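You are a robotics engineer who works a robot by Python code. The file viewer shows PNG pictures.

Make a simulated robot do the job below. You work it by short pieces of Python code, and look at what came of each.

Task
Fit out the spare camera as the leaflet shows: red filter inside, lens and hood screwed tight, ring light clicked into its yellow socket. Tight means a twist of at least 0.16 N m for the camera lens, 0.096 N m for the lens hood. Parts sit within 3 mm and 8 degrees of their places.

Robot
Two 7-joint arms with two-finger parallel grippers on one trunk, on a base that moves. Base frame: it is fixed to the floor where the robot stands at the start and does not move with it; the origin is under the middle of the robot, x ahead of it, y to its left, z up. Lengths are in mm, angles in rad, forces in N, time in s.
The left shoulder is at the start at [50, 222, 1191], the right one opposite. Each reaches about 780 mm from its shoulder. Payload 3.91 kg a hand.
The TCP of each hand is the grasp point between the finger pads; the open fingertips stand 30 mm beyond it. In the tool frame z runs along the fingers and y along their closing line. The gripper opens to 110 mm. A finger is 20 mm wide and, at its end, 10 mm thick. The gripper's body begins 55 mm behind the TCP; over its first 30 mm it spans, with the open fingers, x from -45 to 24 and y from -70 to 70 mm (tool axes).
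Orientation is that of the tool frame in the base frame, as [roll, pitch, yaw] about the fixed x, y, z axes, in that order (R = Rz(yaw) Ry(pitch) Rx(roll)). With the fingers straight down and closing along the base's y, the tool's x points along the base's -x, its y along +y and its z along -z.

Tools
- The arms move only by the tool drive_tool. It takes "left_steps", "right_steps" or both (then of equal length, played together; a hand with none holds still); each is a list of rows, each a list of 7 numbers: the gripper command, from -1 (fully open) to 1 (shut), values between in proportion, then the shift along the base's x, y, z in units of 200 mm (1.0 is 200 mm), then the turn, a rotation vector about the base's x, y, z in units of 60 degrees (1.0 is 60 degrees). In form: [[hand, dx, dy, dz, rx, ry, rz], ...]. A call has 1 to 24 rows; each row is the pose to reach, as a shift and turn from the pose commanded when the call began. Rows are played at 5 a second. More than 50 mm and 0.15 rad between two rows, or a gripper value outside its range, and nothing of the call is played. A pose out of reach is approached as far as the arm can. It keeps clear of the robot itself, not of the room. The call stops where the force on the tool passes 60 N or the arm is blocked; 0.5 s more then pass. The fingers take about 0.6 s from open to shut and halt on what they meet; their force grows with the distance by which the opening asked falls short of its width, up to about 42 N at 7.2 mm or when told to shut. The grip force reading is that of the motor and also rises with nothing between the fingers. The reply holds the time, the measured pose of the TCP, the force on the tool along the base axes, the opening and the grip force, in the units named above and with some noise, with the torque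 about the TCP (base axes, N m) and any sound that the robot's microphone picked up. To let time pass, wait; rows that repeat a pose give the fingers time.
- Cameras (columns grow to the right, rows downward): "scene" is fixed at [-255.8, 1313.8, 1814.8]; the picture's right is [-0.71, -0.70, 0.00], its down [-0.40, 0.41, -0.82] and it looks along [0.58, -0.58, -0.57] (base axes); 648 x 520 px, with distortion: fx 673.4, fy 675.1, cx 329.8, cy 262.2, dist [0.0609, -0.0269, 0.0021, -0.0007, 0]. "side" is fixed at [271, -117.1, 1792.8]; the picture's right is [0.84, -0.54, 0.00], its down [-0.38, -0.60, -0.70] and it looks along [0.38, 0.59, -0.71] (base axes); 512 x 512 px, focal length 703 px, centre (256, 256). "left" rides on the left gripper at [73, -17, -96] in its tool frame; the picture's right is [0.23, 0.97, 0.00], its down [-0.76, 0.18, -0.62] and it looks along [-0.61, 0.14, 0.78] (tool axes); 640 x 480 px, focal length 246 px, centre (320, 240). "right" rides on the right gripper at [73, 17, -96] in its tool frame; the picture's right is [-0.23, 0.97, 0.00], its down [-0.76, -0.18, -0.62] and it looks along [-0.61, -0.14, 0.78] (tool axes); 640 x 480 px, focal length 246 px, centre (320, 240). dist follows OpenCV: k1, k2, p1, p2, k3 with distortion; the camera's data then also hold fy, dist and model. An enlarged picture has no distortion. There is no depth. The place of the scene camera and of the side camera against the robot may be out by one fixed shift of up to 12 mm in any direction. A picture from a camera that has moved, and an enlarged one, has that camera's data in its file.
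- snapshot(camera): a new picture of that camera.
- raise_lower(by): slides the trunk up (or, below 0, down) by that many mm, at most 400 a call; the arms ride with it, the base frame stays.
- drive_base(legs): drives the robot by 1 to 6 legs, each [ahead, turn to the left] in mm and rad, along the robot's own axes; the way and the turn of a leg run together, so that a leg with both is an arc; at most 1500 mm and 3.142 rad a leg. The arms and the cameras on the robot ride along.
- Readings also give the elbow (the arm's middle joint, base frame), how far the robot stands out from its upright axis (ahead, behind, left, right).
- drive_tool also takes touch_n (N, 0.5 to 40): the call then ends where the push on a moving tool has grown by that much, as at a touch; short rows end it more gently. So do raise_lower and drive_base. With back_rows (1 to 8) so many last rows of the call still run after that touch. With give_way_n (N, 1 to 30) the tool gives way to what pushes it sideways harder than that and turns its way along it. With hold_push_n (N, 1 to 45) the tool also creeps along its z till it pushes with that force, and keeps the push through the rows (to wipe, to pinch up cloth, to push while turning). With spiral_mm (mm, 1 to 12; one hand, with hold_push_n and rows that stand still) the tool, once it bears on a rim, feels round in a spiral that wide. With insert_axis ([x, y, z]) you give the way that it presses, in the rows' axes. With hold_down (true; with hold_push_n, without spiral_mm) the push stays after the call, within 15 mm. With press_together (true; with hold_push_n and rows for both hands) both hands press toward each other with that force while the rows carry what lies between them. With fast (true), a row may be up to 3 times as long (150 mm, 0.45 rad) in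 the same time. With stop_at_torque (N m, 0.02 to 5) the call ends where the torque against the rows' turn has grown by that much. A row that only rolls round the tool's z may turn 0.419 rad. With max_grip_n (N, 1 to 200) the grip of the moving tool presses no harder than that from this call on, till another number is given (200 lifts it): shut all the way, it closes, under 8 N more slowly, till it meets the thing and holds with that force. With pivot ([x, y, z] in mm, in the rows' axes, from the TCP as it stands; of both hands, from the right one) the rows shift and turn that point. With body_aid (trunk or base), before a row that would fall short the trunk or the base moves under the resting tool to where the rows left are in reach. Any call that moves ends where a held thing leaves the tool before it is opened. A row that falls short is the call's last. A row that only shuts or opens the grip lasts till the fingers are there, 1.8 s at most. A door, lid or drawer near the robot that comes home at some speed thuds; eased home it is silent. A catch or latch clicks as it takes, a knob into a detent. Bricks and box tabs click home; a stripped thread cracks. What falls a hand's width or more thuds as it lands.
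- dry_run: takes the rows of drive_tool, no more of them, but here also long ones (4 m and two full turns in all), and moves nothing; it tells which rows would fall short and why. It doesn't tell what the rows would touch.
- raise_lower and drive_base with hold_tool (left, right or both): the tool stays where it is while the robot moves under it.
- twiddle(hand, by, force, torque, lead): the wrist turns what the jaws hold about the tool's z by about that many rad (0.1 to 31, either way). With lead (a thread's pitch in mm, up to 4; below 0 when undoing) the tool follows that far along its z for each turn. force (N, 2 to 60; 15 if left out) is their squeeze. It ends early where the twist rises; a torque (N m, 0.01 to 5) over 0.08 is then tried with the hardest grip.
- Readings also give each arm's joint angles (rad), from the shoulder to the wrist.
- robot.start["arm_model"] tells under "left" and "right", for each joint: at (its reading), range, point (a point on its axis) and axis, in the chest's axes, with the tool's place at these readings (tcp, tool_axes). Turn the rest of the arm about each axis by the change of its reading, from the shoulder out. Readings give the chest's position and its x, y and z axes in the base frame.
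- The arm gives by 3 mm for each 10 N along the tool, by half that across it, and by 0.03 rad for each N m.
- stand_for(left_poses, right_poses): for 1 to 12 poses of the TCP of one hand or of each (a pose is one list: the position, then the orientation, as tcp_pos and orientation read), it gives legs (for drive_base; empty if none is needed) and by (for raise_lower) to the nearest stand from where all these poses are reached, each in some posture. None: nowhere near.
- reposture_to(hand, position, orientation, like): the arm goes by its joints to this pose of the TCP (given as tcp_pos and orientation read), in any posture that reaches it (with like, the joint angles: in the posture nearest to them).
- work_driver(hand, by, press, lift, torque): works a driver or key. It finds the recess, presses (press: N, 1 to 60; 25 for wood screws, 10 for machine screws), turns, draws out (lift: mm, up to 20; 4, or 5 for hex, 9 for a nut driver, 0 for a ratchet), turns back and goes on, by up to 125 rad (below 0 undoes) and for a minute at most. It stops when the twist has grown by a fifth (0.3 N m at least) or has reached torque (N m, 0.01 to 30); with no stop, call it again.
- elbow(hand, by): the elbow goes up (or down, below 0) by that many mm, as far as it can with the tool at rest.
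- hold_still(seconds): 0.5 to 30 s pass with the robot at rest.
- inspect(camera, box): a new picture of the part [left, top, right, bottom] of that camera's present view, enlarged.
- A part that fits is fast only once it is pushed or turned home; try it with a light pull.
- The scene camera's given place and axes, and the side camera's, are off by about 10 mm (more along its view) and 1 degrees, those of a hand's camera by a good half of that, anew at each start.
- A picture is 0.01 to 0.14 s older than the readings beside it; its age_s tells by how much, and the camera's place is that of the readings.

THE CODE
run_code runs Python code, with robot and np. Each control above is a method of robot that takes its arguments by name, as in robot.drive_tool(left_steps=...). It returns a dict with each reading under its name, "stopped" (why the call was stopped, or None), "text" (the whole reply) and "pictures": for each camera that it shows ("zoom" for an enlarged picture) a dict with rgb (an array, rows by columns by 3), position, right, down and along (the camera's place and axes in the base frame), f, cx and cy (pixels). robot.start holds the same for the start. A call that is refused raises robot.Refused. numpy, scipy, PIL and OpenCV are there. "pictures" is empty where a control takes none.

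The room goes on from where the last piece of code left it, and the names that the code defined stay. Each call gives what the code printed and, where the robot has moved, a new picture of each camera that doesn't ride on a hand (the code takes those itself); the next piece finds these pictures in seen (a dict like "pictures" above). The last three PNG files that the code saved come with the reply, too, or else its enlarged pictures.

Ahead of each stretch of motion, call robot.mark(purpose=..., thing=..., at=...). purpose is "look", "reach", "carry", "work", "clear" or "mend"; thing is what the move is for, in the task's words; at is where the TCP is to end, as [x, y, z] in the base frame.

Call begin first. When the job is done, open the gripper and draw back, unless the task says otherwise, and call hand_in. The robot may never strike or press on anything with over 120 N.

Request:
begin()

```text
The code runs in /workdir/runs/start0.
t: 0.0
left_tcp_pos: [265.9, 302.5, 1159.8]
left_orientation: [-3.141, 0.0, -3.141]
left_wrist_force: [0.4, 0.1, 0.0]
left_wrist_torque: [0.03, 0.01, 0.01]
left_finger_gap: 110.1
left_grasp_force: 0.0
left_joint angles: [0.084, 1.923, 0.422, 2.285, -0.97, 1.693, -2.327]
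left_elbow: [58.7, 497.7, 1303.9]
right_tcp_pos: [278.8, 11.5, 1210.3]
right_orientation: [-3.141, -0.001, 3.14]
right_wrist_force: [-0.9, 0.2, 0.3]
right_wrist_torque: [0.0, 0.01, -0.02]
right_finger_gap: 109.9
right_grasp_force: 0.0
right_joint angles: [1.983, 0.199, -1.232, 1.833, -1.052, 1.838, -1.365]
right_elbow: [315.7, -262.4, 1314.9]
trunk travel left (down, up): [-433.0, 49.0]
robot x, y, heading: [-0.6, 1.8, 0.005]
stands out: [384.0, 293.0, 571.0, 320.0]
chest position: [0.1, -0.4, 1191.0]
chest axes: [[1.0, 0.0, 0.0], [0.0, 1.0, 0.0], [0.0, 0.0, 1.0]]
at 0 s; pictures: scene, side
```

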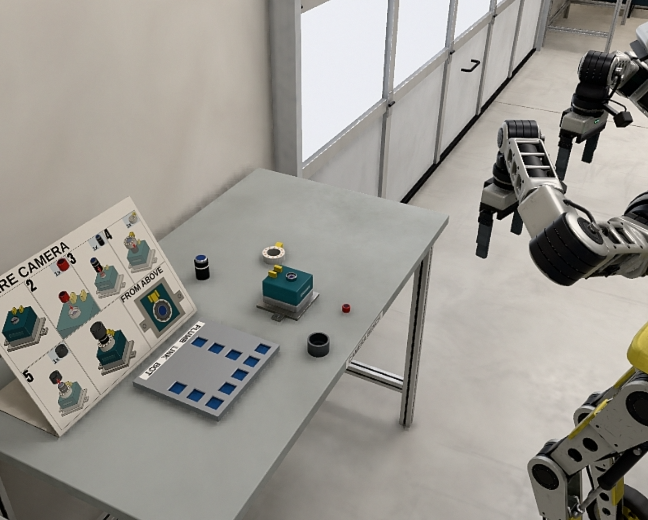

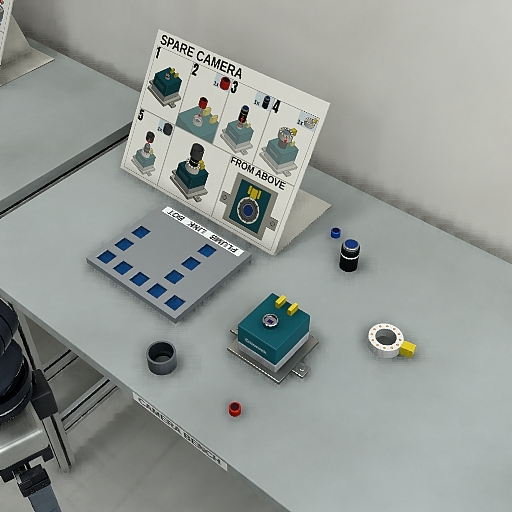

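```python
from PIL import Image
import json
def save(p,name):
    Image.fromarray(np.asarray(p['rgb']).astype(np.uint8)).save(name)
def zoom(cam,box,name):
    r=robot.inspect(camera=cam,box=box)
    p=r['pictures']['zoom']; save(p,name); return p
z1=zoom('side',[110,20,340,250],'z1.png')
z2=zoom('side',[140,40,240,140],'z2.png')
z3=zoom('side',[215,75,325,185],'z3.png')
print({k:(v if k!='rgb' else v.shape) for k,v in z1.items()})
print({k:v for k,v in robot.start.items() if k not in('pictures',)})
for c in robot.start['pictures']:
    print(c,{k:(v if k!='rgb' else v.shape) for k,v in robot.start['pictures'][c].items()})
```

```text
{'position': array([ 271. , -117.1, 1792.8]), 'right': array([ 0.8435, -0.5371,  0.    ]), 'down': array([-0.3827, -0.601 , -0.7016]), 'along': array([ 0.3769,  0.5918, -0.7125]), 'f': 1565.7, 'cx': 325.0, 'cy': 525.4, 'age_s': 0.124, 'rgb': (512, 512, 3)}
{'stopped': None, 'text': 't: 0.0\nleft_tcp_pos: [265.9, 302.5, 1159.8]\nleft_orientation: [-3.141, 0.0, -3.141]\nleft_wrist_force: [0.4, 0.1, 0.0]\nleft_wrist_torque: [0.03, 0.01, 0.01]\nleft_finger_gap: 110.1\nleft_grasp_force: 0.0\nleft_joint angles: [0.084, 1.923, 0.422, 2.285, -0.97, 1.693, -2.327]\nleft_elbow: [58.7, 497.7, 1303.9]\nright_tcp_pos: [278.8, 11.5, 1210.3]\nright_orientation: [-3.141, -0.001, 3.14]\nright_wrist_force: [-0.9, 0.2, 0.3]\nright_wrist_torque: [0.0, 0.01, -0.02]\nright_finger_gap: 109.9\nright_grasp_force: 0.0\nright_joint angles: [1.983, 0.199, -1.232, 1.833, -1.052, 1.838, -1.365]\nright_elbow: [315.7, -262.4, 1314.9]\ntrunk travel left (down, up): [-433.0, 49.0]\nrobot x, y, heading: [-0.6, 1.8, 0.005]\nstands out: [384.0, 293.0, 571.0, 320.0]\nchest position: [0.1, -0.4, 1191.0]\nchest axes: [[1.0, 0.0, 0.0], [0.0, 1.0, 0.0], [0.0, 0.0, 1.0]]', 't': 0.0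, 'left_tcp_pos': [265.9, 302.5, 1159.8], 'left_orientation': [-3.141, 0.0, -3.141], 'left_wrist_force': [0.4, 0.1, 0.0], 'left_wrist_torque': [0.03, 0.01, 0.01], 'left_finger_gap': 110.1, 'left_grasp_force': 0.0, 'left_joint angles': [0.084, 1.923, 0.422, 2.285, -0.97, 1.693, -2.327], 'left_elbow': [58.7, 497.7, 1303.9], 'right_tcp_pos': [278.8, 11.5, 1210.3], 'right_orientation': [-3.141, -0.001, 3.14], 'right_wrist_force': [-0.9, 0.2, 0.3], 'right_wrist_torque': [0.0, 0.01, -0.02], 'right_finger_gap': 109.9, 'right_grasp_force': 0.0, 'right_joint angles': [1.983, 0.199, -1.232, 1.833, -1.052, 1.838, -1.365], 'right_elbow': [315.7, -262.4, 1314.9], 'trunk travel left (down, up)': [-433.0, 49.0], 'robot x, y, heading': [-0.6, 1.8, 0.005], 'stands out': [384.0, 293.0, 571.0, 320.0], 'chest position': [0.1, -0.4, 1191.0], 'chest axes': [[1.0, 0.0, 0.0], [0.0, 1.0, 0.0], [0.0, 0.0, 1.0]], 'arm_model': {'left': {'at': [0.0829, 1.92265, 0.42272, 2.28551, -0.97093, 1.69297, -2.32687], 'range': [[-1.15192, 2.96706], [-0.40143, 2.56563], [-2.56563, 2.56563], [0.03491, 2.51327], [-2.86234, 2.86234], [-2.00713, 2.00713], [-3.00197, 3.00197]], 'point': [[50.0, 157.8, 0.0], [50.0, 222.2, 0.0], [47.5, 306.1, 30.7], [59.0, 498.8, 111.4], [132.9, 444.6, 133.8], [266.2, 303.2, 157.7], [266.2, 303.2, 102.7]], 'axis': [[0.0, -1.0, 0.0], [0.9966, 0.0, 0.0828], [0.0285, -0.9387, -0.3434], [0.4798, 0.3143, -0.8192], [-0.681, 0.722, -0.1219], [0.7274, 0.6862, 0.0001], [-0.0001, -0.0001, 1.0]], 'slides': [False, False, False, False, False, False, False], 'tcp': [266.3, 303.2, -32.3], 'tool_axes': [[-1.0, 0.0, -0.0001], [0.0, 1.0, 0.0001], [0.0001, 0.0001, -1.0]]}, 'right': {'at': [1.98269, 0.19862, -1.2322, 1.83312, -1.05313, 1.83713, -1.36467], 'range': [[-1.15192, 2.96706], [-0.40143, 2.56563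], [-2.56563, 2.56563], [0.03491, 2.51327], [-2.86234, 2.86234], [-2.00713, 2.00713], [-3.00197, 3.00197]], 'point': [[50.0, -157.8, 0.0], [50.0, -222.2, 0.0], [130.2, -239.9, 35.0], [318.1, -262.5, 124.4], [317.5, -174.5, 158.3], [279.0, 10.4, 210.0], [279.0, 10.5, 155.0]], 'axis': [[0.0, -1.0, 0.0], [0.4004, 0.0, -0.9164], [0.8983, -0.1974, 0.3925], [-0.4377, -0.3257, 0.8381], [-0.1966, 0.9442, 0.2642], [-0.979, -0.2038, -0.0001], [-0.0001, 0.0011, -1.0]], 'slides': [False, False, False, False, False, False, False], 'tcp': [279.0, 10.6, 20.0], 'tool_axes': [[-1.0, 0.0009, 0.0001], [0.0009, 1.0, 0.0011], [-0.0001, 0.0011, -1.0]]}}}
scene {'position': array([-255.8, 1313.8, 1814.8]), 'right': array([-0.7094, -0.7048,  0.    ]), 'down': array([-0.4032,  0.4059, -0.8202]), 'along': array([ 0.578 , -0.5818, -0.5721]), 'f': 673.4, 'cx': 329.8, 'cy': 262.2, 'fy': 675.1, 'dist': array([ 0.0609, -0.0269,  0.0021, -0.0007,  0.    ]), 'model': 'radial', 'age_s': 0.139, 'rgb': (520, 648, 3)}
right {'position': array([ 206.6,   28.2, 1307.2]), 'right': array([2.277e-01, 9.737e-01, 4.000e-04]), 'down': array([ 0.7615, -0.1783,  0.6231]), 'along': array([ 0.6068, -0.1417, -0.7821]), 'f': 246.2, 'cx': 320.0, 'cy': 240.0, 'age_s': 0.112, 'rgb': (480, 640, 3)}
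left {'position': array([ 192.1,  286.2, 1254.8]), 'right': array([-2.277e-01,  9.737e-01, -6.000e-04]), 'down': array([0.7612, 0.1784, 0.6235]), 'along': array([ 0.6072,  0.1415, -0.7818]), 'f': 246.2, 'cx': 320.0, 'cy': 240.0, 'age_s': 0.132, 'rgb': (480, 640, 3)}
side {'position': array([ 271. , -117.1, 1792.8]), 'right': array([ 0.8435, -0.5371,  0.    ]), 'down': array([-0.3827, -0.601 , -0.7016]), 'along': array([ 0.3769,  0.5918, -0.7125]), 'f': 703.4, 'cx': 256.0, 'cy': 256.0, 'age_s': 0.124, 'rgb': (512, 512, 3)}
at 0 s; pictures: z1.png, z2.png, z3.png
```

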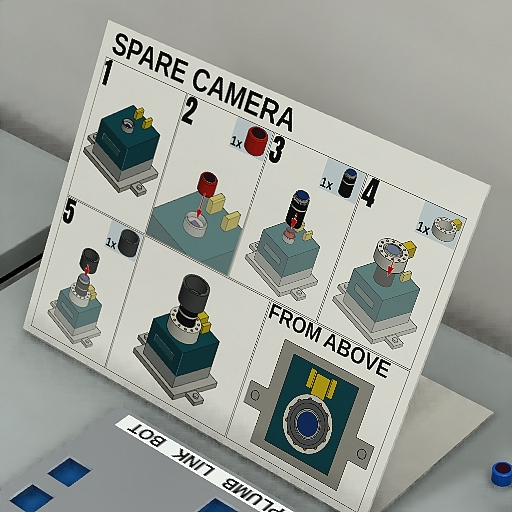

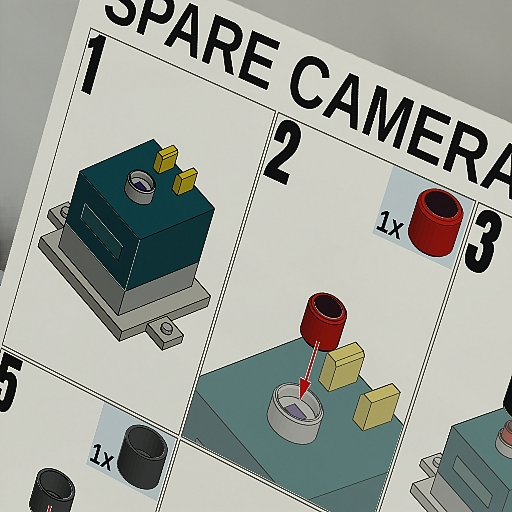

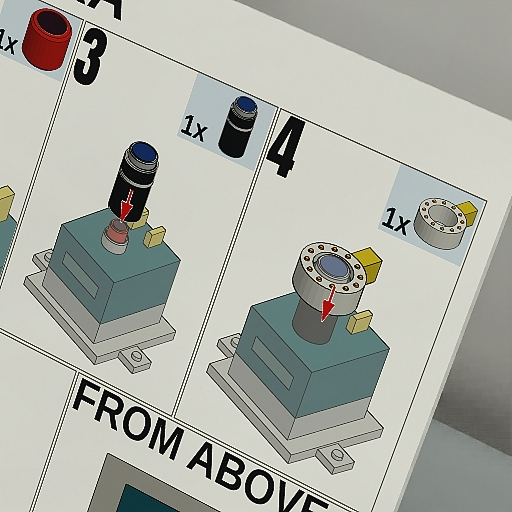

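```python
z1=zoom('side',[118,110,204,196],'z1.png')
z2=zoom('side',[160,130,246,216],'z2.png')
z3=zoom('side',[205,160,291,246],'z3.png')
```

```text
at 0 s; pictures: z1.png, z2.png, z3.png
```

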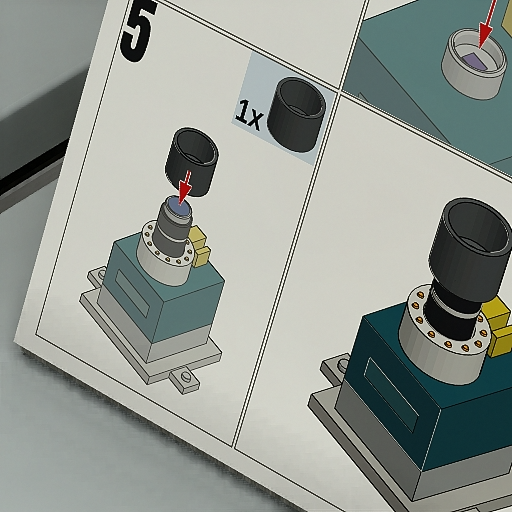

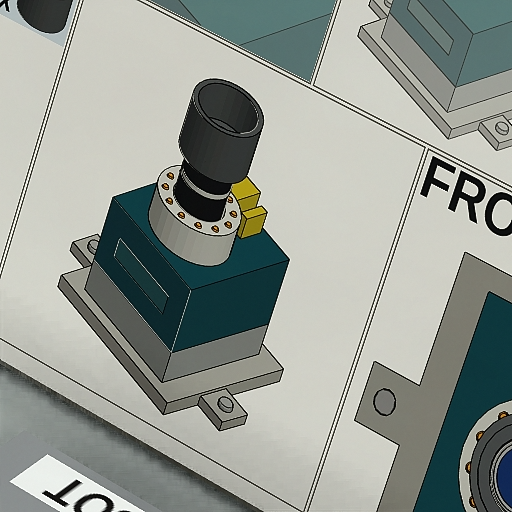

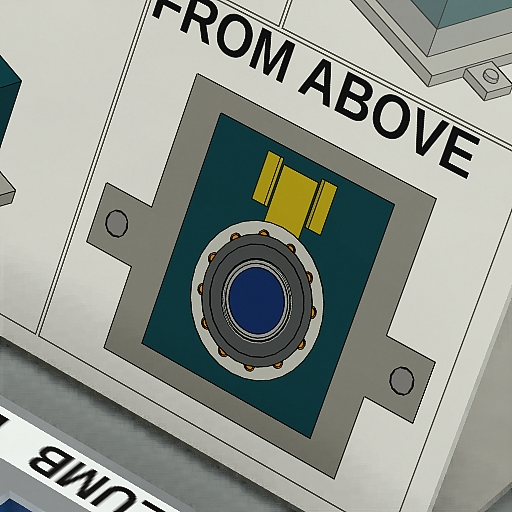

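```python
zb=zoom('side',[222,285,322,385],'z1.png')
zl=zoom('side',[305,205,391,291],'z2.png')
zr=zoom('side',[345,300,431,386],'z3.png')
```

```text
at 0 s; pictures: z1.png, z2.png, z3.png
```

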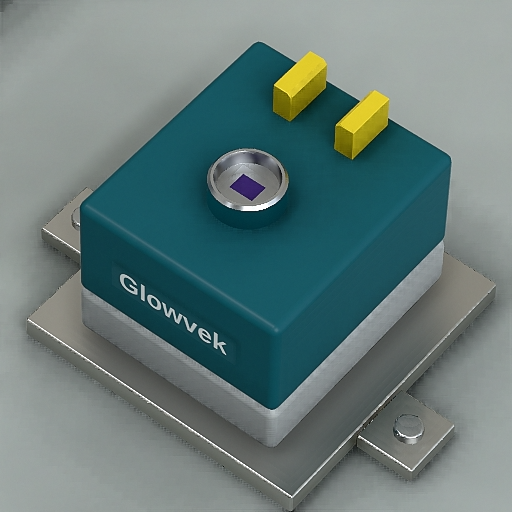

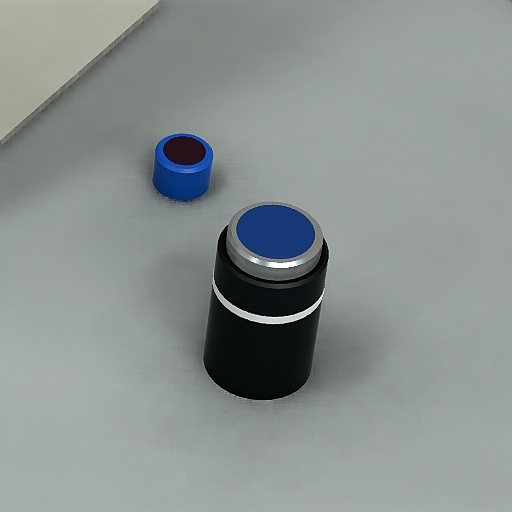

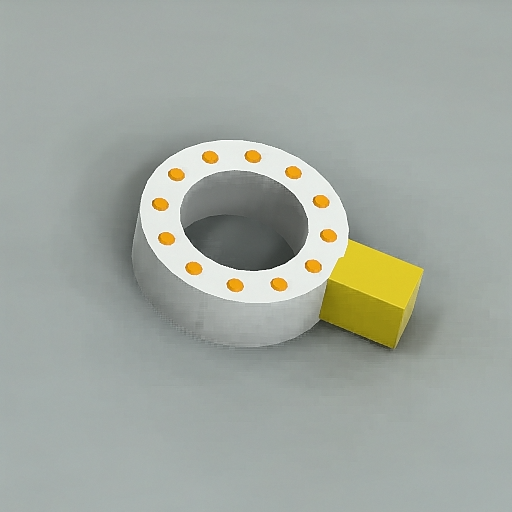

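```python
zh=zoom('side',[120,315,206,401],'z1.png')
zf=zoom('side',[192,366,278,452],'z2.png')
im=np.vstack([robot.start['pictures']['left']['rgb'],robot.start['pictures']['right']['rgb']])
Image.fromarray(im).save('z3.png')
```

```text
at 0 s; pictures: z1.png, z2.png, z3.png
```

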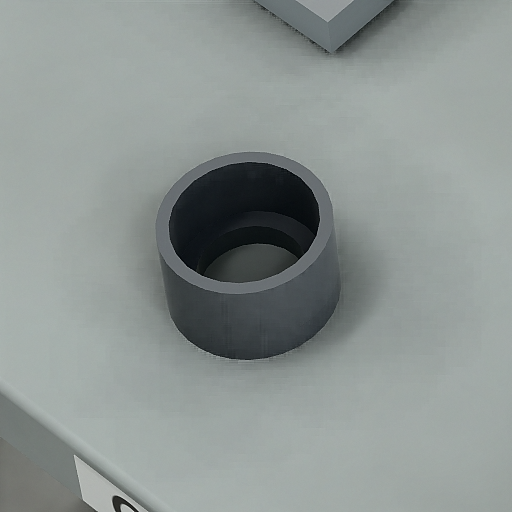

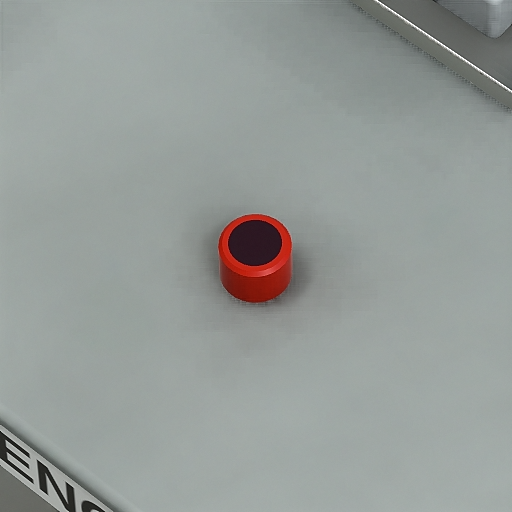

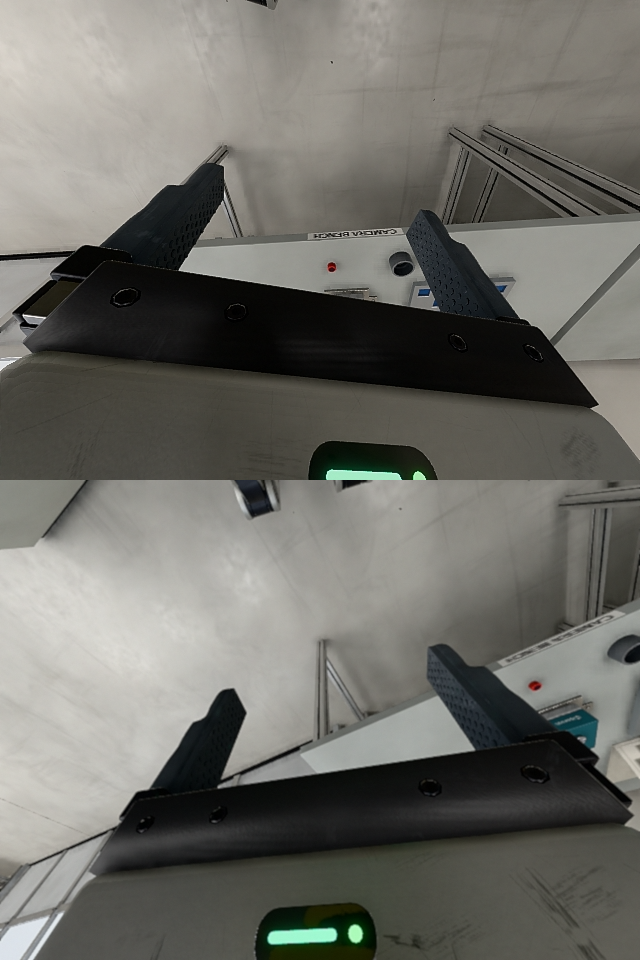

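```python
sb=zoom('scene',[235,230,343,338],'z1.png')
sl=zoom('scene',[150,210,258,318],'z2.png')
sh=zoom('scene',[280,275,388,383],'z3.png')
for p in (sb,sl,sh): print({k:(v if k!='rgb' else v.shape) for k,v in p.items()})
```

```text
{'position': array([-255.8, 1313.8, 1814.8]), 'right': array([-0.7094, -0.7048,  0.    ]), 'down': array([-0.4032,  0.4059, -0.8202]), 'along': array([ 0.578 , -0.5818, -0.5721]), 'f': 3251.0, 'cx': 520.5, 'cy': 155.0, 'age_s': 0.139, 'rgb': (520, 648, 3)}
{'position': array([-255.8, 1313.8, 1814.8]), 'right': array([-0.7094, -0.7048,  0.    ]), 'down': array([-0.4032,  0.4059, -0.8202]), 'along': array([ 0.578 , -0.5818, -0.5721]), 'f': 3251.0, 'cx': 929.0, 'cy': 251.3, 'age_s': 0.139, 'rgb': (520, 648, 3)}
{'position': array([-255.8, 1313.8, 1814.8]), 'right': array([-0.7094, -0.7048,  0.    ]), 'down': array([-0.4032,  0.4059, -0.8202]), 'along': array([ 0.578 , -0.5818, -0.5721]), 'f': 3258.4, 'cx': 303.7, 'cy': -61.7, 'age_s': 0.139, 'rgb': (520, 648, 3)}
at 0 s; pictures: z1.png, z2.png, z3.png
```

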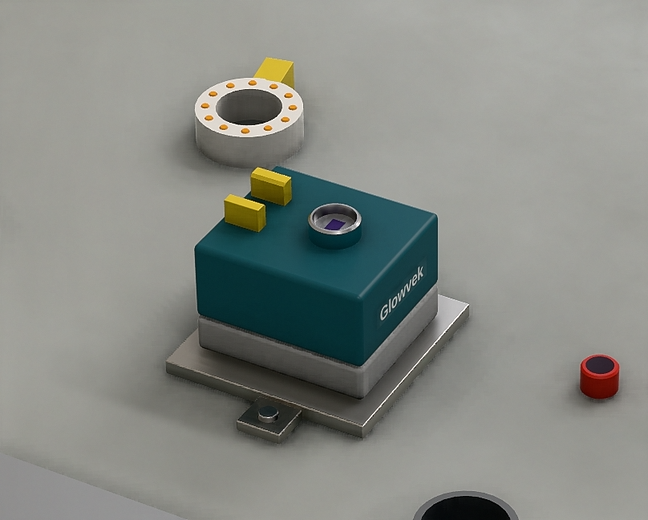

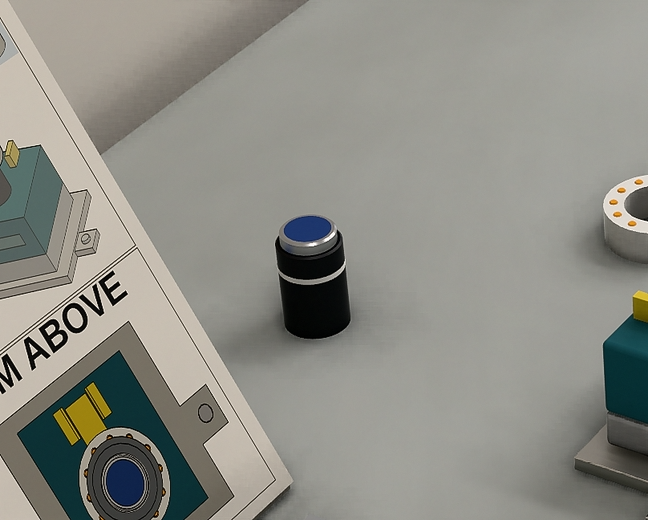

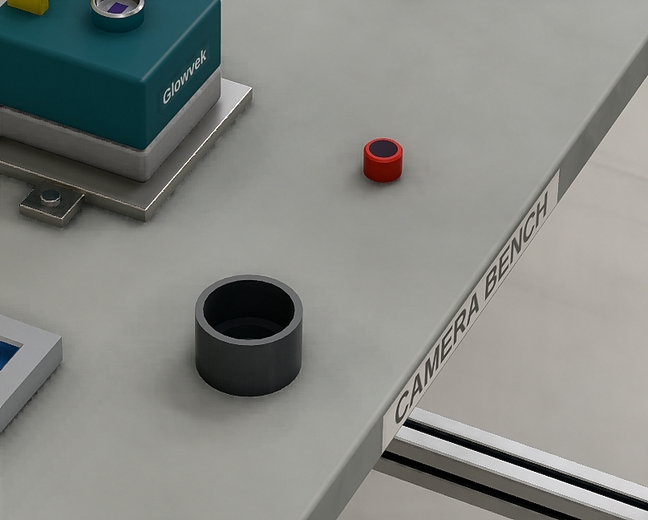

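```python
from scipy.spatial.transform import Rotation as Rot
from scipy.optimize import least_squares
import cv2
np.set_printoptions(precision=2,suppress=True,linewidth=150)
def ray(p,u,v):
    d=np.array(p['along'])+np.array(p['right'])*(u-p['cx'])/p['f']+np.array(p['down'])*(v-p['cy'])/p.get('fy',p['f'])
    return np.array(p['position'],float),d/np.linalg.norm(d)
def tri(*rays):
    A=np.zeros((3,3));b=np.zeros(3)
    for o,d in rays:
        M=np.eye(3)-np.outer(d,d);A+=M;b+=M@o
    x=np.linalg.solve(A,b)
    return x,[round(float(np.linalg.norm(np.cross(x-o,d))),1) for o,d in rays]
def onz(p,u,v,z):
    o,d=ray(p,u,v);return o+d*(z-o[2])/d[2]
def proj(p,X):
    q=np.asarray(X)-np.array(p['position']);zz=q@np.array(p['along'])
    return np.stack([p['cx']+p['f']*(q@np.array(p['right']))/zz,p['cy']+p.get('fy',p['f'])*(q@np.array(p['down']))/zz],-1)
M={'mount':[(zb,248,179),(sb,335,218)],
'red':[(zf,255,242),(sh,383.5,148)],
'lens':[(zl,275.5,232),(sl,309,229)],
'ring':[(zr,244,221),(sb,249,106.5)],
'hood':[(zh,244.5,222),(sh,248.5,310)],
'plateFL':[(zb,27,320),(sb,363,427)],
'plateFR':[(zb,291,498),(sb,470,305)],
'topFL':[(zb,80,205),(sb,360,297)],
'topFR':[(zb,277,333),(sb,438,213)],
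'topBR':[(zb,452,158),(sb,277,166)],
'topBL':[(zb,259,40),(sb,195,246)],
'plugA':[(zr,424,270),(sb,267,58)],
'plugB':[(zr,405,309),(sb,294,61)],
'sensor':[(zb,248,188),(sb,335,225)],
}
for k,v in M.items(): print(k,*tri(*[ray(*a) for a in v]))
hl=zoom('left',[300,220,440,325],'z1.png')
hr=zoom('right',[500,140,640,300],'z2.png')
for p in (hl,hr): print({k:(v if k!='rgb' else v.shape) for k,v in p.items()})
```

```text
mount [685.97 487.56 903.76] [3.2, 3.2]
red [575.01 417.12 836.3 ] [5.3, 5.3]
lens [920.64 572.85 881.7 ] [2.0, 2.0]
ring [861.1  392.98 839.42] [2.6, 2.6]
hood [520.39 560.39 856.62] [5.7, 5.7]
plateFL [625.72 526.23 831.87] [4.9, 4.9]
plateFR [661.14 421.72 828.61] [4.2, 4.2]
topFL [639.61 513.8  895.14] [4.0, 4.0]
topFR [665.38 439.19 892.19] [3.5, 3.5]
topBR [751.69 467.22 891.66] [2.7, 2.7]
topBL [725.91 541.59 894.73] [3.1, 3.1]
plugA [893.38 352.45 837.35] [1.8, 1.8]
plugB [879.49 344.75 838.01] [2.1, 2.1]
sensor [686.08 487.5  899.43] [3.4, 3.4]
{'position': array([ 192.1,  286.2, 1254.8]), 'right': array([-0.23,  0.97, -0.  ]), 'down': array([0.76, 0.18, 0.62]), 'along': array([ 0.61,  0.14, -0.78]), 'f': 1125.5, 'cx': 91.4, 'cy': 91.4, 'age_s': 0.132, 'rgb': (480, 640, 3)}
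{'position': array([ 206.6,   28.2, 1307.2]), 'right': array([0.23, 0.97, 0.  ]), 'down': array([ 0.76, -0.18,  0.62]), 'along': array([ 0.61, -0.14, -0.78]), 'f': 738.6, 'cx': -320.0, 'cy': 300.0, 'age_s': 0.112, 'rgb': (480, 640, 3)}
at 0 s; pictures: z1.png, z2.png
```

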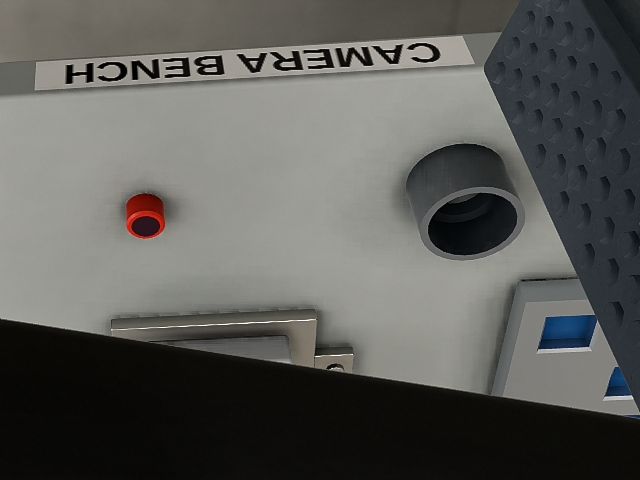

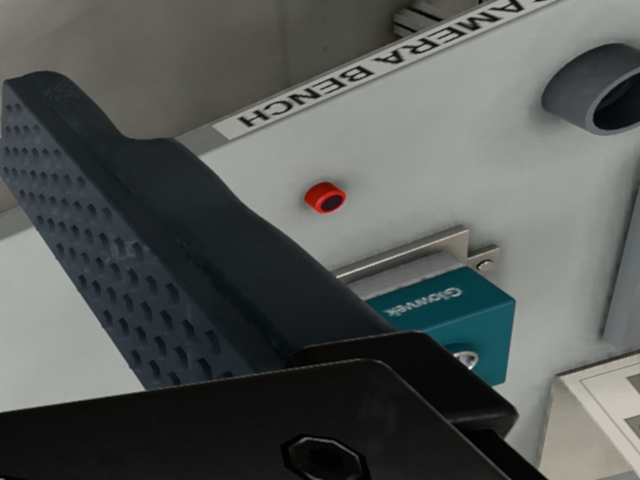

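```python
g1=zoom('scene',[450,165,558,273],'z1.png')
g2=zoom('scene',[530,90,638,198],'z2.png')
g3=zoom('side',[0,400,112,512],'z3.png')
for p in (g1,g2,g3): print({k:(v if k!='rgb' else v.shape) for k,v in p.items()})
def TP(r,h): return np.array(r[h+'_tcp_pos'],float),Rot.from_euler('xyz',r[h+'_orientation']).as_matrix()
for h,g in (('left',g1),('right',g2),('left',g3)):
    t,R=TP(robot.start,h)
    print(h,[proj(g,t+R@np.array([x,y,30])) for x in(-10,10) for y in (-55,55)])
```

```text
{'position': array([-255.8, 1313.8, 1814.8]), 'right': array([-0.71, -0.7 ,  0.  ]), 'down': array([-0.4 ,  0.41, -0.82]), 'along': array([ 0.58, -0.58, -0.57]), 'f': 3255.9, 'cx': -514.6, 'cy': 467.8, 'age_s': 0.139, 'rgb': (520, 648, 3)}
{'position': array([-255.8, 1313.8, 1814.8]), 'right': array([-0.71, -0.7 ,  0.  ]), 'down': array([-0.4 ,  0.41, -0.82]), 'along': array([ 0.58, -0.58, -0.57]), 'f': 3268.2, 'cx': -898.7, 'cy': 828.7, 'age_s': 0.139, 'rgb': (520, 648, 3)}
{'position': array([ 271. , -117.1, 1792.8]), 'right': array([ 0.84, -0.54,  0.  ]), 'down': array([-0.38, -0.6 , -0.7 ]), 'along': array([ 0.38,  0.59, -0.71]), 'f': 3215.3, 'cx': 1170.3, 'cy': -658.3, 'age_s': 0.124, 'rgb': (512, 512, 3)}
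left [array([408.99, 257.09]), array([255.15, 362.33]), array([452.49, 275.29]), array([299.45, 382.45])]
right [array([371.69, 271.72]), array([248.67, 350.31]), array([413.6 , 285.38]), array([291.49, 365.25])]
left [array([277.18, 479.35]), array([102.39, 100.04]), array([187.85, 528.02]), array([ 19.08, 140.64])]
at 0 s; pictures: z1.png, z2.png, z3.png
```

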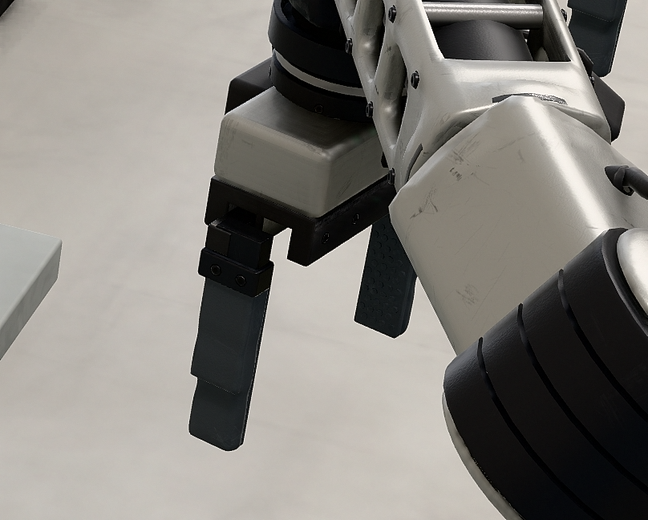

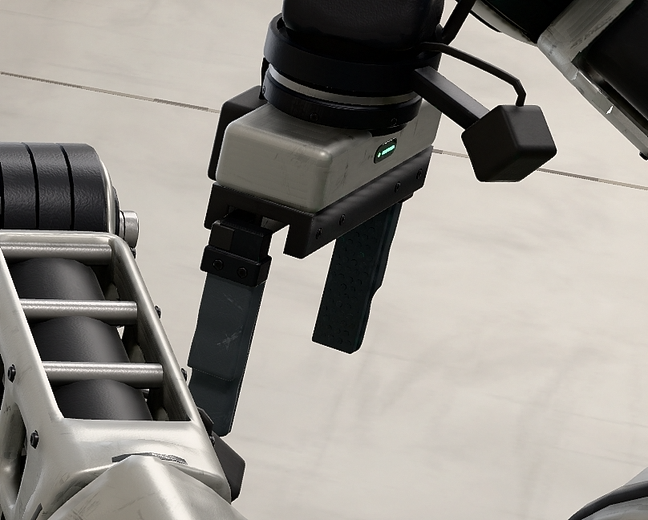

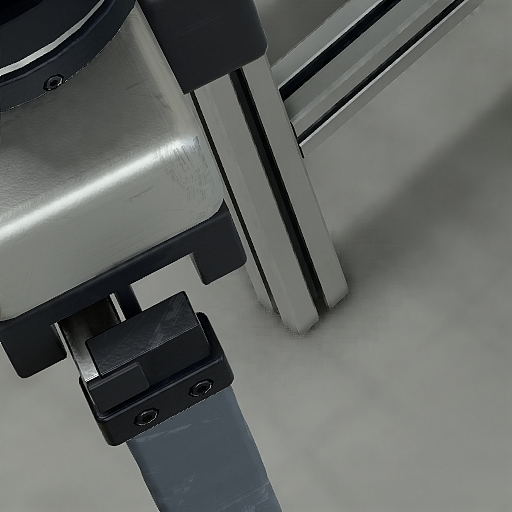

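```python
f1=zoom('left',[130,150,250,240],'z1.png')
f2=zoom('left',[380,195,500,285],'z2.png')
w=zoom('scene',[330,180,648,520],'z3.png')
for p in (f1,f2,w): print({k:(v if k!='rgb' else v.shape) for k,v in p.items()})
t,R=TP(robot.start,'left')
for g,s in((f1,-1),(f2,1)):
    print([((x,s*y),proj(g,t+R@np.array([x,s*y,30]))) for x in(-10,10) for y in (55,65)])
```

```text
{'position': array([ 192.1,  286.2, 1254.8]), 'right': array([-0.23,  0.97, -0.  ]), 'down': array([0.76, 0.18, 0.62]), 'along': array([ 0.61,  0.14, -0.78]), 'f': 1313.1, 'cx': 1013.3, 'cy': 480.0, 'age_s': 0.132, 'rgb': (480, 640, 3)}
{'position': array([ 192.1,  286.2, 1254.8]), 'right': array([-0.23,  0.97, -0.  ]), 'down': array([0.76, 0.18, 0.62]), 'along': array([ 0.61,  0.14, -0.78]), 'f': 1313.1, 'cx': -320.0, 'cy': 240.0, 'age_s': 0.132, 'rgb': (480, 640, 3)}
{'position': array([-255.8, 1313.8, 1814.8]), 'right': array([-0.71, -0.7 ,  0.  ]), 'down': array([-0.4 ,  0.41, -0.82]), 'along': array([ 0.58, -0.58, -0.57]), 'f': 1040.0, 'cx': 141.8, 'cy': 126.5, 'age_s': 0.139, 'rgb': (520, 648, 3)}
[((-10, -55), array([493.04, 287.24])), ((-10, -65), array([397.6 , 268.86])), ((10, -55), array([490.33, 116.72])), ((10, -65), array([385.92,  94.76]))]
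[((-10, 55), array([ 97.13, 227.79])), ((-10, 65), array([173.3 , 242.46])), ((10, 55), array([172.4 ,  90.35])), ((10, 65), array([254.11, 107.54]))]
at 0 s; pictures: z1.png, z2.png, z3.png
```

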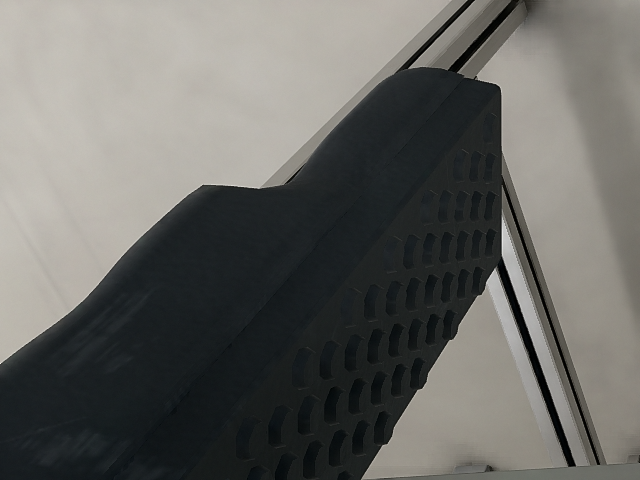

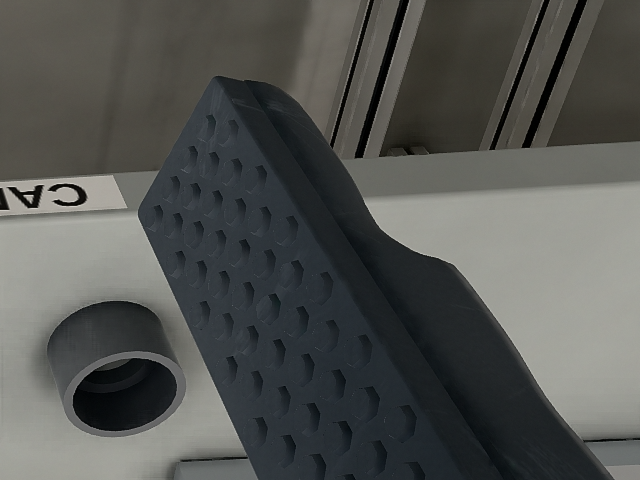

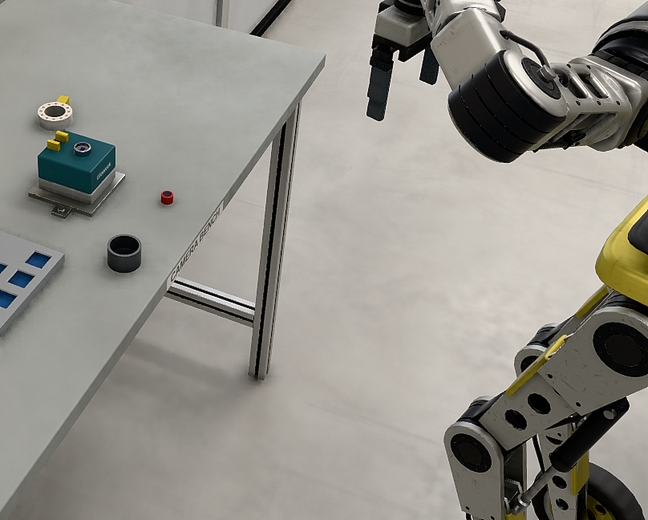

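```python
for i in range(4):
    r=robot.snapshot(camera='left')
    p=r['pictures']['left']
    print(list(r.keys()) if i==0 else '',r.get('t'),r.get('left_tcp_pos'),r.get('left_orientation'),p['position'].tolist(),p['right'].tolist(),p['along'].tolist())
print(r['text'])
f3=zoom('right',[160,190,280,280],'z1.png')
f4=zoom('right',[400,150,520,240],'z2.png')
t,R=TP(robot.start,'right')
for g,s in((f3,-1),(f4,1)):
    print([((x,s*y),proj(g,t+R@np.array([x,s*y,30]))) for x in(-10,10) for y in (55,)])
print([m for m in dir(robot) if not m.startswith('_')])
```

```text
['stopped', 'text', 'taken', 'pictures'] None None None [192.1, 286.2, 1254.8] [-0.2277, 0.9737, -0.0006] [0.6072, 0.1415, -0.7818]
 None None None [192.1, 286.2, 1254.8] [-0.2277, 0.9737, -0.0006] [0.6072, 0.1415, -0.7818]
 None None None [192.1, 286.2, 1254.8] [-0.2277, 0.9737, -0.0006] [0.6072, 0.1415, -0.7818]
 None None None [192.1, 286.2, 1254.8] [-0.2277, 0.9737, -0.0006] [0.6072, 0.1415, -0.7818]
taken
[((-10, -55), array([430.94, 235.68])), ((10, -55), array([355.64,  97.17]))]
[((-10, 55), array([ 84.2 , 267.37])), ((10, 55), array([86.26, 95.85]))]
['Refused', 'start']
at 0 s; pictures: z1.png, z2.png
```

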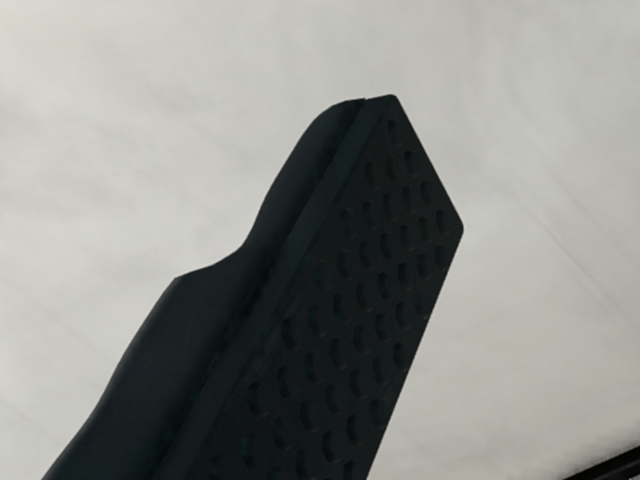

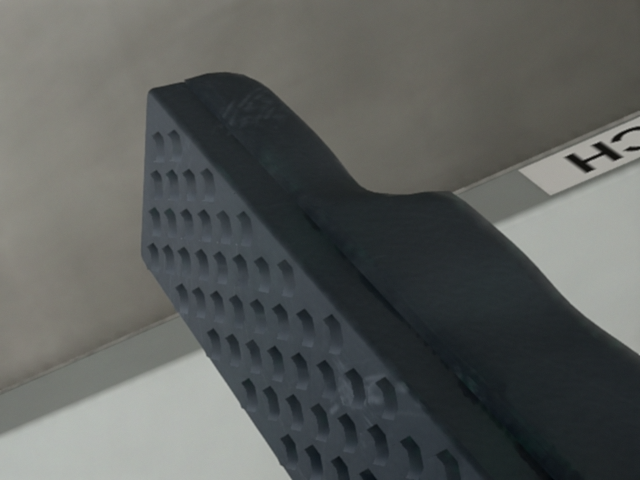

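```python
zp=zoom('side',[80,170,260,350],'z1.png')
sp=zoom('scene',[120,305,290,440],'z2.png')
im=np.vstack([robot.start['pictures']['left']['rgb'],robot.start['pictures']['right']['rgb']])
w2=zoom('scene',[0,180,260,450],'z3.png')
```

```text
at 0 s; pictures: z1.png, z2.png, z3.png
```

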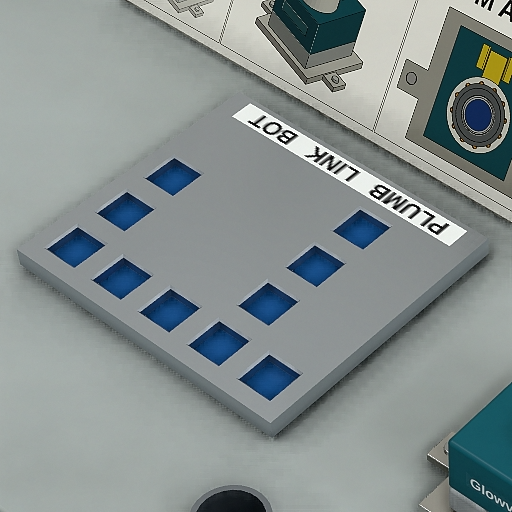

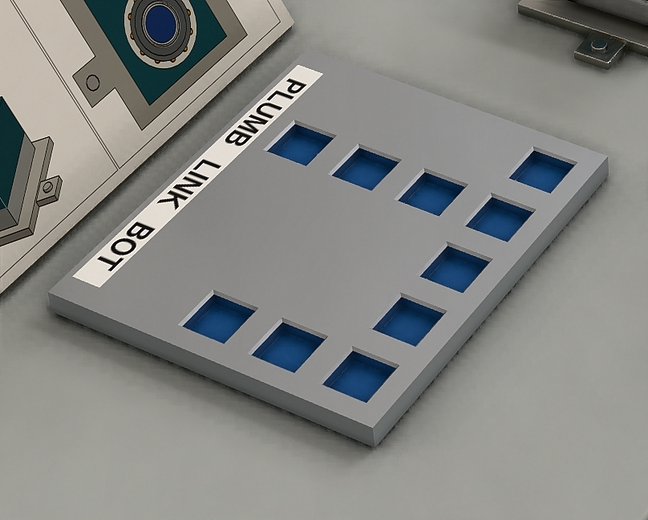

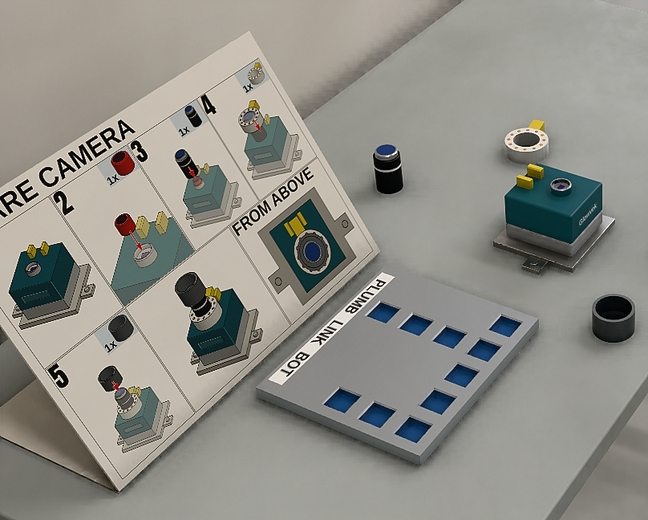

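```python
def Rc(p):
    R=np.array([p['right'],p['down'],p['along']]).T
    u,s,vt=np.linalg.svd(R);return u@vt
def mountR(s):
    a=np.array([-0.6070,s*0.1416,0.7820]);a/=np.linalg.norm(a)
    r=np.cross(a,[0,0,1.]);r/=np.linalg.norm(r)
    return np.array([r,np.cross(a,r),a]).T
MNT={'left':(np.array([73,-17,-96.]),mountR(1)),'right':(np.array([73,17,-96.]),mountR(-1))}
print(MNT['left'][1].T)
def toolpose(p,h):
    R=Rc(p)@MNT[h][1].T; return np.array(p['position'])-R@MNT[h][0],R
CAMS=['scene','side','left','right']
CAL={c:np.zeros(6) for c in CAMS}
def corr(p,c,cal=None,off=None):
    d=(cal or CAL)[c];R=Rc(p);q={k:p[k] for k in('f','cx','cy','rgb')}
    R2=R@Rot.from_rotvec(d[3:]).as_matrix()
    q['position']=np.array(p['position'])+R@d[:3]+(0 if off is None else off);q['right'],q['down'],q['along']=R2.T
    return q
OBS=[]   # cam,pic,name,u,v,sigma,posekey
def ob(c,p,n,u,v,s=1.5,k=None): OBS.append((c,p,n,u,v,s,k))
for k,v in M.items():
    s=3 if k.startswith('top') else 1.2
    ob('side',v[0][0],k,*v[0][1:],s);ob('scene',v[1][0],k,*v[1][1:],s)
for n,a,b in [('w1',(249,103),(73,277)),('w2',(232,117),(101,288)),('w3',(468,232),(298,64)),('w4',(452,246),(323,72)),('ppFR',(272,423),(608,156)),('ppFL',(16,250),(373,428))]:
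    ob('side',zp,n,*a,1.2);ob('scene',sp,n,*b,1.2)
for n,a,b in [('lHb',(37,61),(559,204)),('lHt',(35,90),(558,170)),('lCb',(463,36),(383,451)),('lCt',(474,65),(383,416))]:
    ob('left',hl,n,*a,1.5,'L0');ob('scene',sh,n,*b,2)
ob('right',hr,'lHb',211,124,1.5,'R0');ob('right',hr,'lHt',229,139,1.5,'R0');ob('right',hr,'red',331,202.5,1,'R0');ob('right',hr,'plateFL',469,229,1.5,'R0');ob('right',hr,'topFL',516,301,2,'R0')
ob('left',hl,'red',146,226,1,'L0');ob('left',hl,'hood',473,223,1.5,'L0');ob('left',hl,'plateFL',316,321,1.5,'L0');ob('left',hl,'plateFR',111,329,1.5,'L0')
KN=[]  # cam,pic,X,u,v,s
def kn(c,p,pose,pt,u,v,s): KN.append((c,p,pose[0]+pose[1]@np.array(pt,float),u,v,s))
PL=toolpose(f1,'left');PR=toolpose(f3,'right')
kn('left',f1,PL,(10,-55,30),501,84,3);kn('left',f1,PL,(-10,-55,30),502,262,3);kn('left',f2,PL,(10,55,30),216,73,3);kn('left',f2,PL,(-10,55,30),136,211,3)
kn('right',f3,PR,(10,-55,30),395,93,3);kn('right',f3,PR,(-10,-55,30),465,230,3);kn('right',f4,PR,(10,55,30),148,89,3);kn('right',f4,PR,(-10,55,30),141,259,3)
kn('scene',g1,PL,(-10,-55,30),354,321,2.5);kn('scene',g1,PL,(10,-55,30),397,339,2.5);kn('scene',g2,PR,(-10,-55,30),312,340,2.5);kn('scene',g2,PR,(10,-55,30),352,354,2.5)
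LEVEL=[['w1','w2','w3','w4','ppFR','ppFL'],['topFL','topFR','topBL','topBR'],['plateFL','plateFR'],['lHt','lCt'],['lHb','lCb'],['plugA','plugB']]
PTS={};OFF={}
def bundle(verbose=True):
    names=sorted({o[2] for o in OBS if sum(q[2]==o[2] for q in OBS)>1}); keys=sorted({o[6] for o in OBS if o[6]})
    obs=[o for o in OBS if o[2] in names]
    X0=[tri(*[ray(corr(o[1],o[0]),o[3],o[4]) for o in obs if o[2]==n])[0] for n in names]
    x0=np.concatenate([np.concatenate([CAL[c] for c in CAMS]),np.zeros(3*len(keys)),np.ravel(X0)])
    allo=[(o[0],o[1],o[3],o[4],o[5]) for o in obs]+[(k[0],k[1],k[3],k[4],k[5]) for k in KN]
    ci=np.array([CAMS.index(o[0]) for o in allo]);Rs=np.array([Rc(o[1]) for o in allo]);Ps=np.array([o[1]['position'] for o in allo])
    K=np.array([[o[1]['f'],o[1]['cx'],o[1]['cy']] for o in allo]);UV=np.array([o[2:4] for o in allo],float);S=np.array([o[4] for o in allo])
    pi=[names.index(o[2]) for o in obs];ki=[keys.index(o[6]) if o[6] else -1 for o in obs];XK=np.array([k[2] for k in KN])
    def res(x):
        c=x[:24].reshape(4,6);of=np.vstack([x[24:24+3*len(keys)].reshape(-1,3),np.zeros(3)]);X=x[24+3*len(keys):].reshape(-1,3)
        W=np.vstack([X[pi]-of[ki],XK])
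        q=np.einsum('nji,nj->ni',Rs,W-Ps)-c[ci,:3]
        q=np.einsum('nji,nj->ni',Rot.from_rotvec(c[:,3:]).as_matrix()[ci],q)
        e=(K[:,1:]+K[:,:1]*q[:,:2]/q[:,2:]-UV)/S[:,None]
        pr=np.concatenate([c[0]/[10,10,15,.014,.014,.014],c[1]/[10,10,15,.014,.014,.014],c[2]/[4,4,6,.008,.008,.008],c[3]/[4,4,6,.008,.008,.008],of.ravel()/0.6])
        lv=[]
        for g in LEVEL:
            z=np.array([X[names.index(n),2] for n in g if n in names]);lv+=list((z-z.mean())/0.3)
        return np.concatenate([e.ravel(),pr,lv])
    s=least_squares(res,x0,x_scale='jac',loss='soft_l1',f_scale=2)
    x=s.x;cov=np.linalg.inv(s.jac.T@s.jac);sd=np.sqrt(np.diag(cov))
    for i,c in enumerate(CAMS): CAL[c]=x[6*i:6*i+6]
    for i,k in enumerate(keys): OFF[k]=x[24+3*i:27+3*i]
    b=24+3*len(keys)
    for i,n in enumerate(names): PTS[n]=x[b+3*i:b+3*i+3]
    if verbose:
        for i,c in enumerate(CAMS): print(c,CAL[c][:3],np.degrees(CAL[c][3:]),'sd',sd[6*i:6*i+3],np.degrees(sd[6*i+3:6*i+6]))
        for i,n in enumerate(names): print(n,PTS[n],sd[b+3*i:b+3*i+3])
        print(OFF)
    e=res(x)[:2*len(allo)].reshape(-1,2)
    print('rms',np.sqrt((e**2).mean()),[(allo[i][0],obs[i][2] if i<len(obs) else 'kn',e[i].round(1)) for i in range(len(allo)) if np.abs(e[i]).max()>2])
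bundle()
```

```text
[[ 0.23  0.97 -0.  ]
 [-0.76  0.18 -0.62]
 [-0.61  0.14  0.78]]
scene [  1.42   1.4  -13.84] [ 0.96  0.69 -0.44] sd [4.84 4.42 9.21] [0.19 0.23 0.15]
side [-3.32 -0.78 -4.96] [0.2  0.57 0.03] sd [5.1  4.64 5.28] [0.22 0.27 0.16]
left [-1.77  1.44  5.37] [ 0.32 -0.07 -0.21] sd [0.83 0.59 0.41] [0.22 0.28 0.14]
right [-4.46  1.19  2.2 ] [-0.12 -0.22 -0.12] sd [0.67 0.68 0.44] [0.26 0.22 0.14]
hood [517.75 541.42 879.22] [2.45 2.59 2.74]
lCb [452.89 521.34 824.5 ] [2.19 2.55 3.01]
lCt [453.89 521.48 845.17] [2.14 2.5  2.84]
lHb [513.09 331.75 824.45] [2.56 1.94 3.02]
lHt [514.43 332.26 845.11] [2.5  1.88 2.85]
lens [913.75 552.99 906.66] [5.43 3.29 3.24]
mount [680.33 468.59 929.18] [3.45 2.47 2.69]
plateFL [621.33 506.85 857.22] [3.21 2.64 3.07]
plateFR [654.54 402.99 857.22] [3.43 2.27 3.09]
plugA [881.69 334.09 869.62] [5.41 2.43 3.53]
plugB [868.11 326.66 869.75] [5.29 2.39 3.53]
ppFL [504.57 820.4  865.63] [2.79 4.06 3.09]
ppFR [575.24 601.37 865.61] [2.93 3.   3.08]
red [569.48 398.82 863.87] [2.78 2.11 2.91]
ring [850.83 374.22 869.77] [5.08 2.49 3.46]
sensor [680.41 468.5  924.9 ] [3.46 2.48 2.71]
topBL [720.72 522.25 919.06] [3.92 2.93 2.82]
topBR [744.48 448.04 919.03] [4.08 2.65 2.82]
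topFL [635.23 494.83 919.09] [3.22 2.61 2.81]
topFR [659.11 420.54 919.06] [3.42 2.41 2.82]
w1 [700.43 866.84 865.71] [4.15 4.71 3.12]
w2 [683.42 860.7  865.63] [4.02 4.63 3.12]
w3 [762.22 675.9  865.66] [4.36 3.71 3.12]
w4 [746.15 670.13 865.68] [4.23 3.65 3.11]
{'L0': array([ 0.01, -0.03, -0.06]), 'R0': array([ 0.02,  0.06, -0.01])}
rms 0.3340789784442887 []
at 0 s; pictures: none, as the robot has not moved
```

```python
def width(p,c,u1,u2,v,X):
    q=corr(p,c);o,d1=ray(q,u1,v);o,d2=ray(q,u2,v);return np.linalg.norm(X-o)*np.arccos(d1@d2)
def zfront(p,c,C,r,v):
    q=corr(p,c);th=np.linspace(0,2*np.pi,360)
    f=lambda z:proj(q,np.c_[C[0]+r*np.cos(th),C[1]+r*np.sin(th),np.full(360,z[0])])[:,1].max()-v
    return least_squares(f,[C[2]]).x[0]
for n,p,u1,u2,v,vb in [('red',zf,218.5,292.5,246,302),('mount',zb,206.5,290,179,229),('lens',zl,217,329,245,399),('lens',zl,228,323.5,234,282),('ring',zr,140,349,221,346),('ring',zr,180,308,221,271),('hood',zh,155.5,334,222,359),('hood',zh,168.5,320,222,282)]:
    d=width(p,'side',u1,u2,v,PTS[n]);print(n,round(d,1),'top',PTS[n][2].round(1),'low',zfront(p,'side',PTS[n],d/2,vb).round(1))
q=corr(zb,'side')
for n,a,b in [('s1',(274,84),(255,211)),('s2',(291,95),(265,204)),('s3',(327,62),(234,194)),('s4',(310,51),(224,201)),('s5',(335,123),(281,184)),('s6',(353,135),(291,177)),('s7',(390,99),(260,168)),('s8',(372,89),(250,174))]:
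    print(n,*tri(ray(q,*a),ray(corr(sb,'scene'),*b)))
print('blue',onz(corr(zl,'side'),184,151,864))
a=PTS['topBL']+PTS['topBR']-PTS['topFL']-PTS['topFR'];print('body dir',np.degrees(np.arctan2(a[1],a[0])))
a=(PTS['plugA']+PTS['plugB'])/2-PTS['ring'];print('plug dir',np.degrees(np.arctan2(a[1],a[0])),np.linalg.norm(a))
print('leaflet',tri(ray(corr(robot.start['pictures']['side'],'side'),330,103),ray(corr(w2,'scene'),249,31)),tri(ray(corr(robot.start['pictures']['side'],'side'),271,254),ray(corr(w2,'scene'),382,255)))
print('table corner',onz(corr(w,'scene'),325,55,850),'leg',onz(corr(w,'scene'),259,378,0),'leg2',onz(corr(g3,'side'),310,330,0))
def crop(p,box,name,s=4):
    im=Image.fromarray(np.asarray(p['rgb']).astype(np.uint8)).crop(box);im.resize((im.width*s,im.height*s),Image.LANCZOS).save(name)
zm=zoom('side',[256,305,286,335],'z1.png')
zz=zoom('side',[185,90,225,130],'z2.png')
zz=zoom('side',[222,100,262,140],'z3.png')
```

```text
red 19.1 top 863.9 low 850.6
mount 26.0 top 929.2 low 920.7
lens 33.9 top 906.7 low 850.6
lens 28.9 top 906.7 low 899.6
ring 57.6 top 869.8 low 850.2
ring 35.3 top 869.8 low 869.7
hood 48.0 top 879.2 low 849.7
hood 40.8 top 879.2 low 879.9
s1 [707.78 494.74 932.12] [0.1, 0.1]
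s2 [709.15 487.55 932.36] [0.3, 0.3]
s3 [726.24 492.55 932.46] [0.7, 0.7]
s4 [724.85 499.77 932.24] [0.3, 0.3]
s5 [715.17 471.02 932.38] [0.5, 0.5]
s6 [716.64 463.57 932.52] [0.1, 0.1]
s7 [734.1  468.88 932.55] [0.7, 0.7]
s8 [732.59 475.96 932.48] [0.1, 0.1]
blue [943.28 631.07 864.  ]
body dir 17.81762497494294
plug dir -61.237343056561286 50.02285020765033
leaflet (array([ 949.7 ,  692.65, 1115.2 ]), [0.6, 0.6]) (array([802.9 , 649.64, 855.75]), [2.6, 2.6])
table corner [ 665.63 -134.14  850.  ] leg [695.21 -77.32  -0.  ] leg2 [352.9 946.8   0. ]
at 0 s; pictures: z1.png, z2.png, z3.png
```

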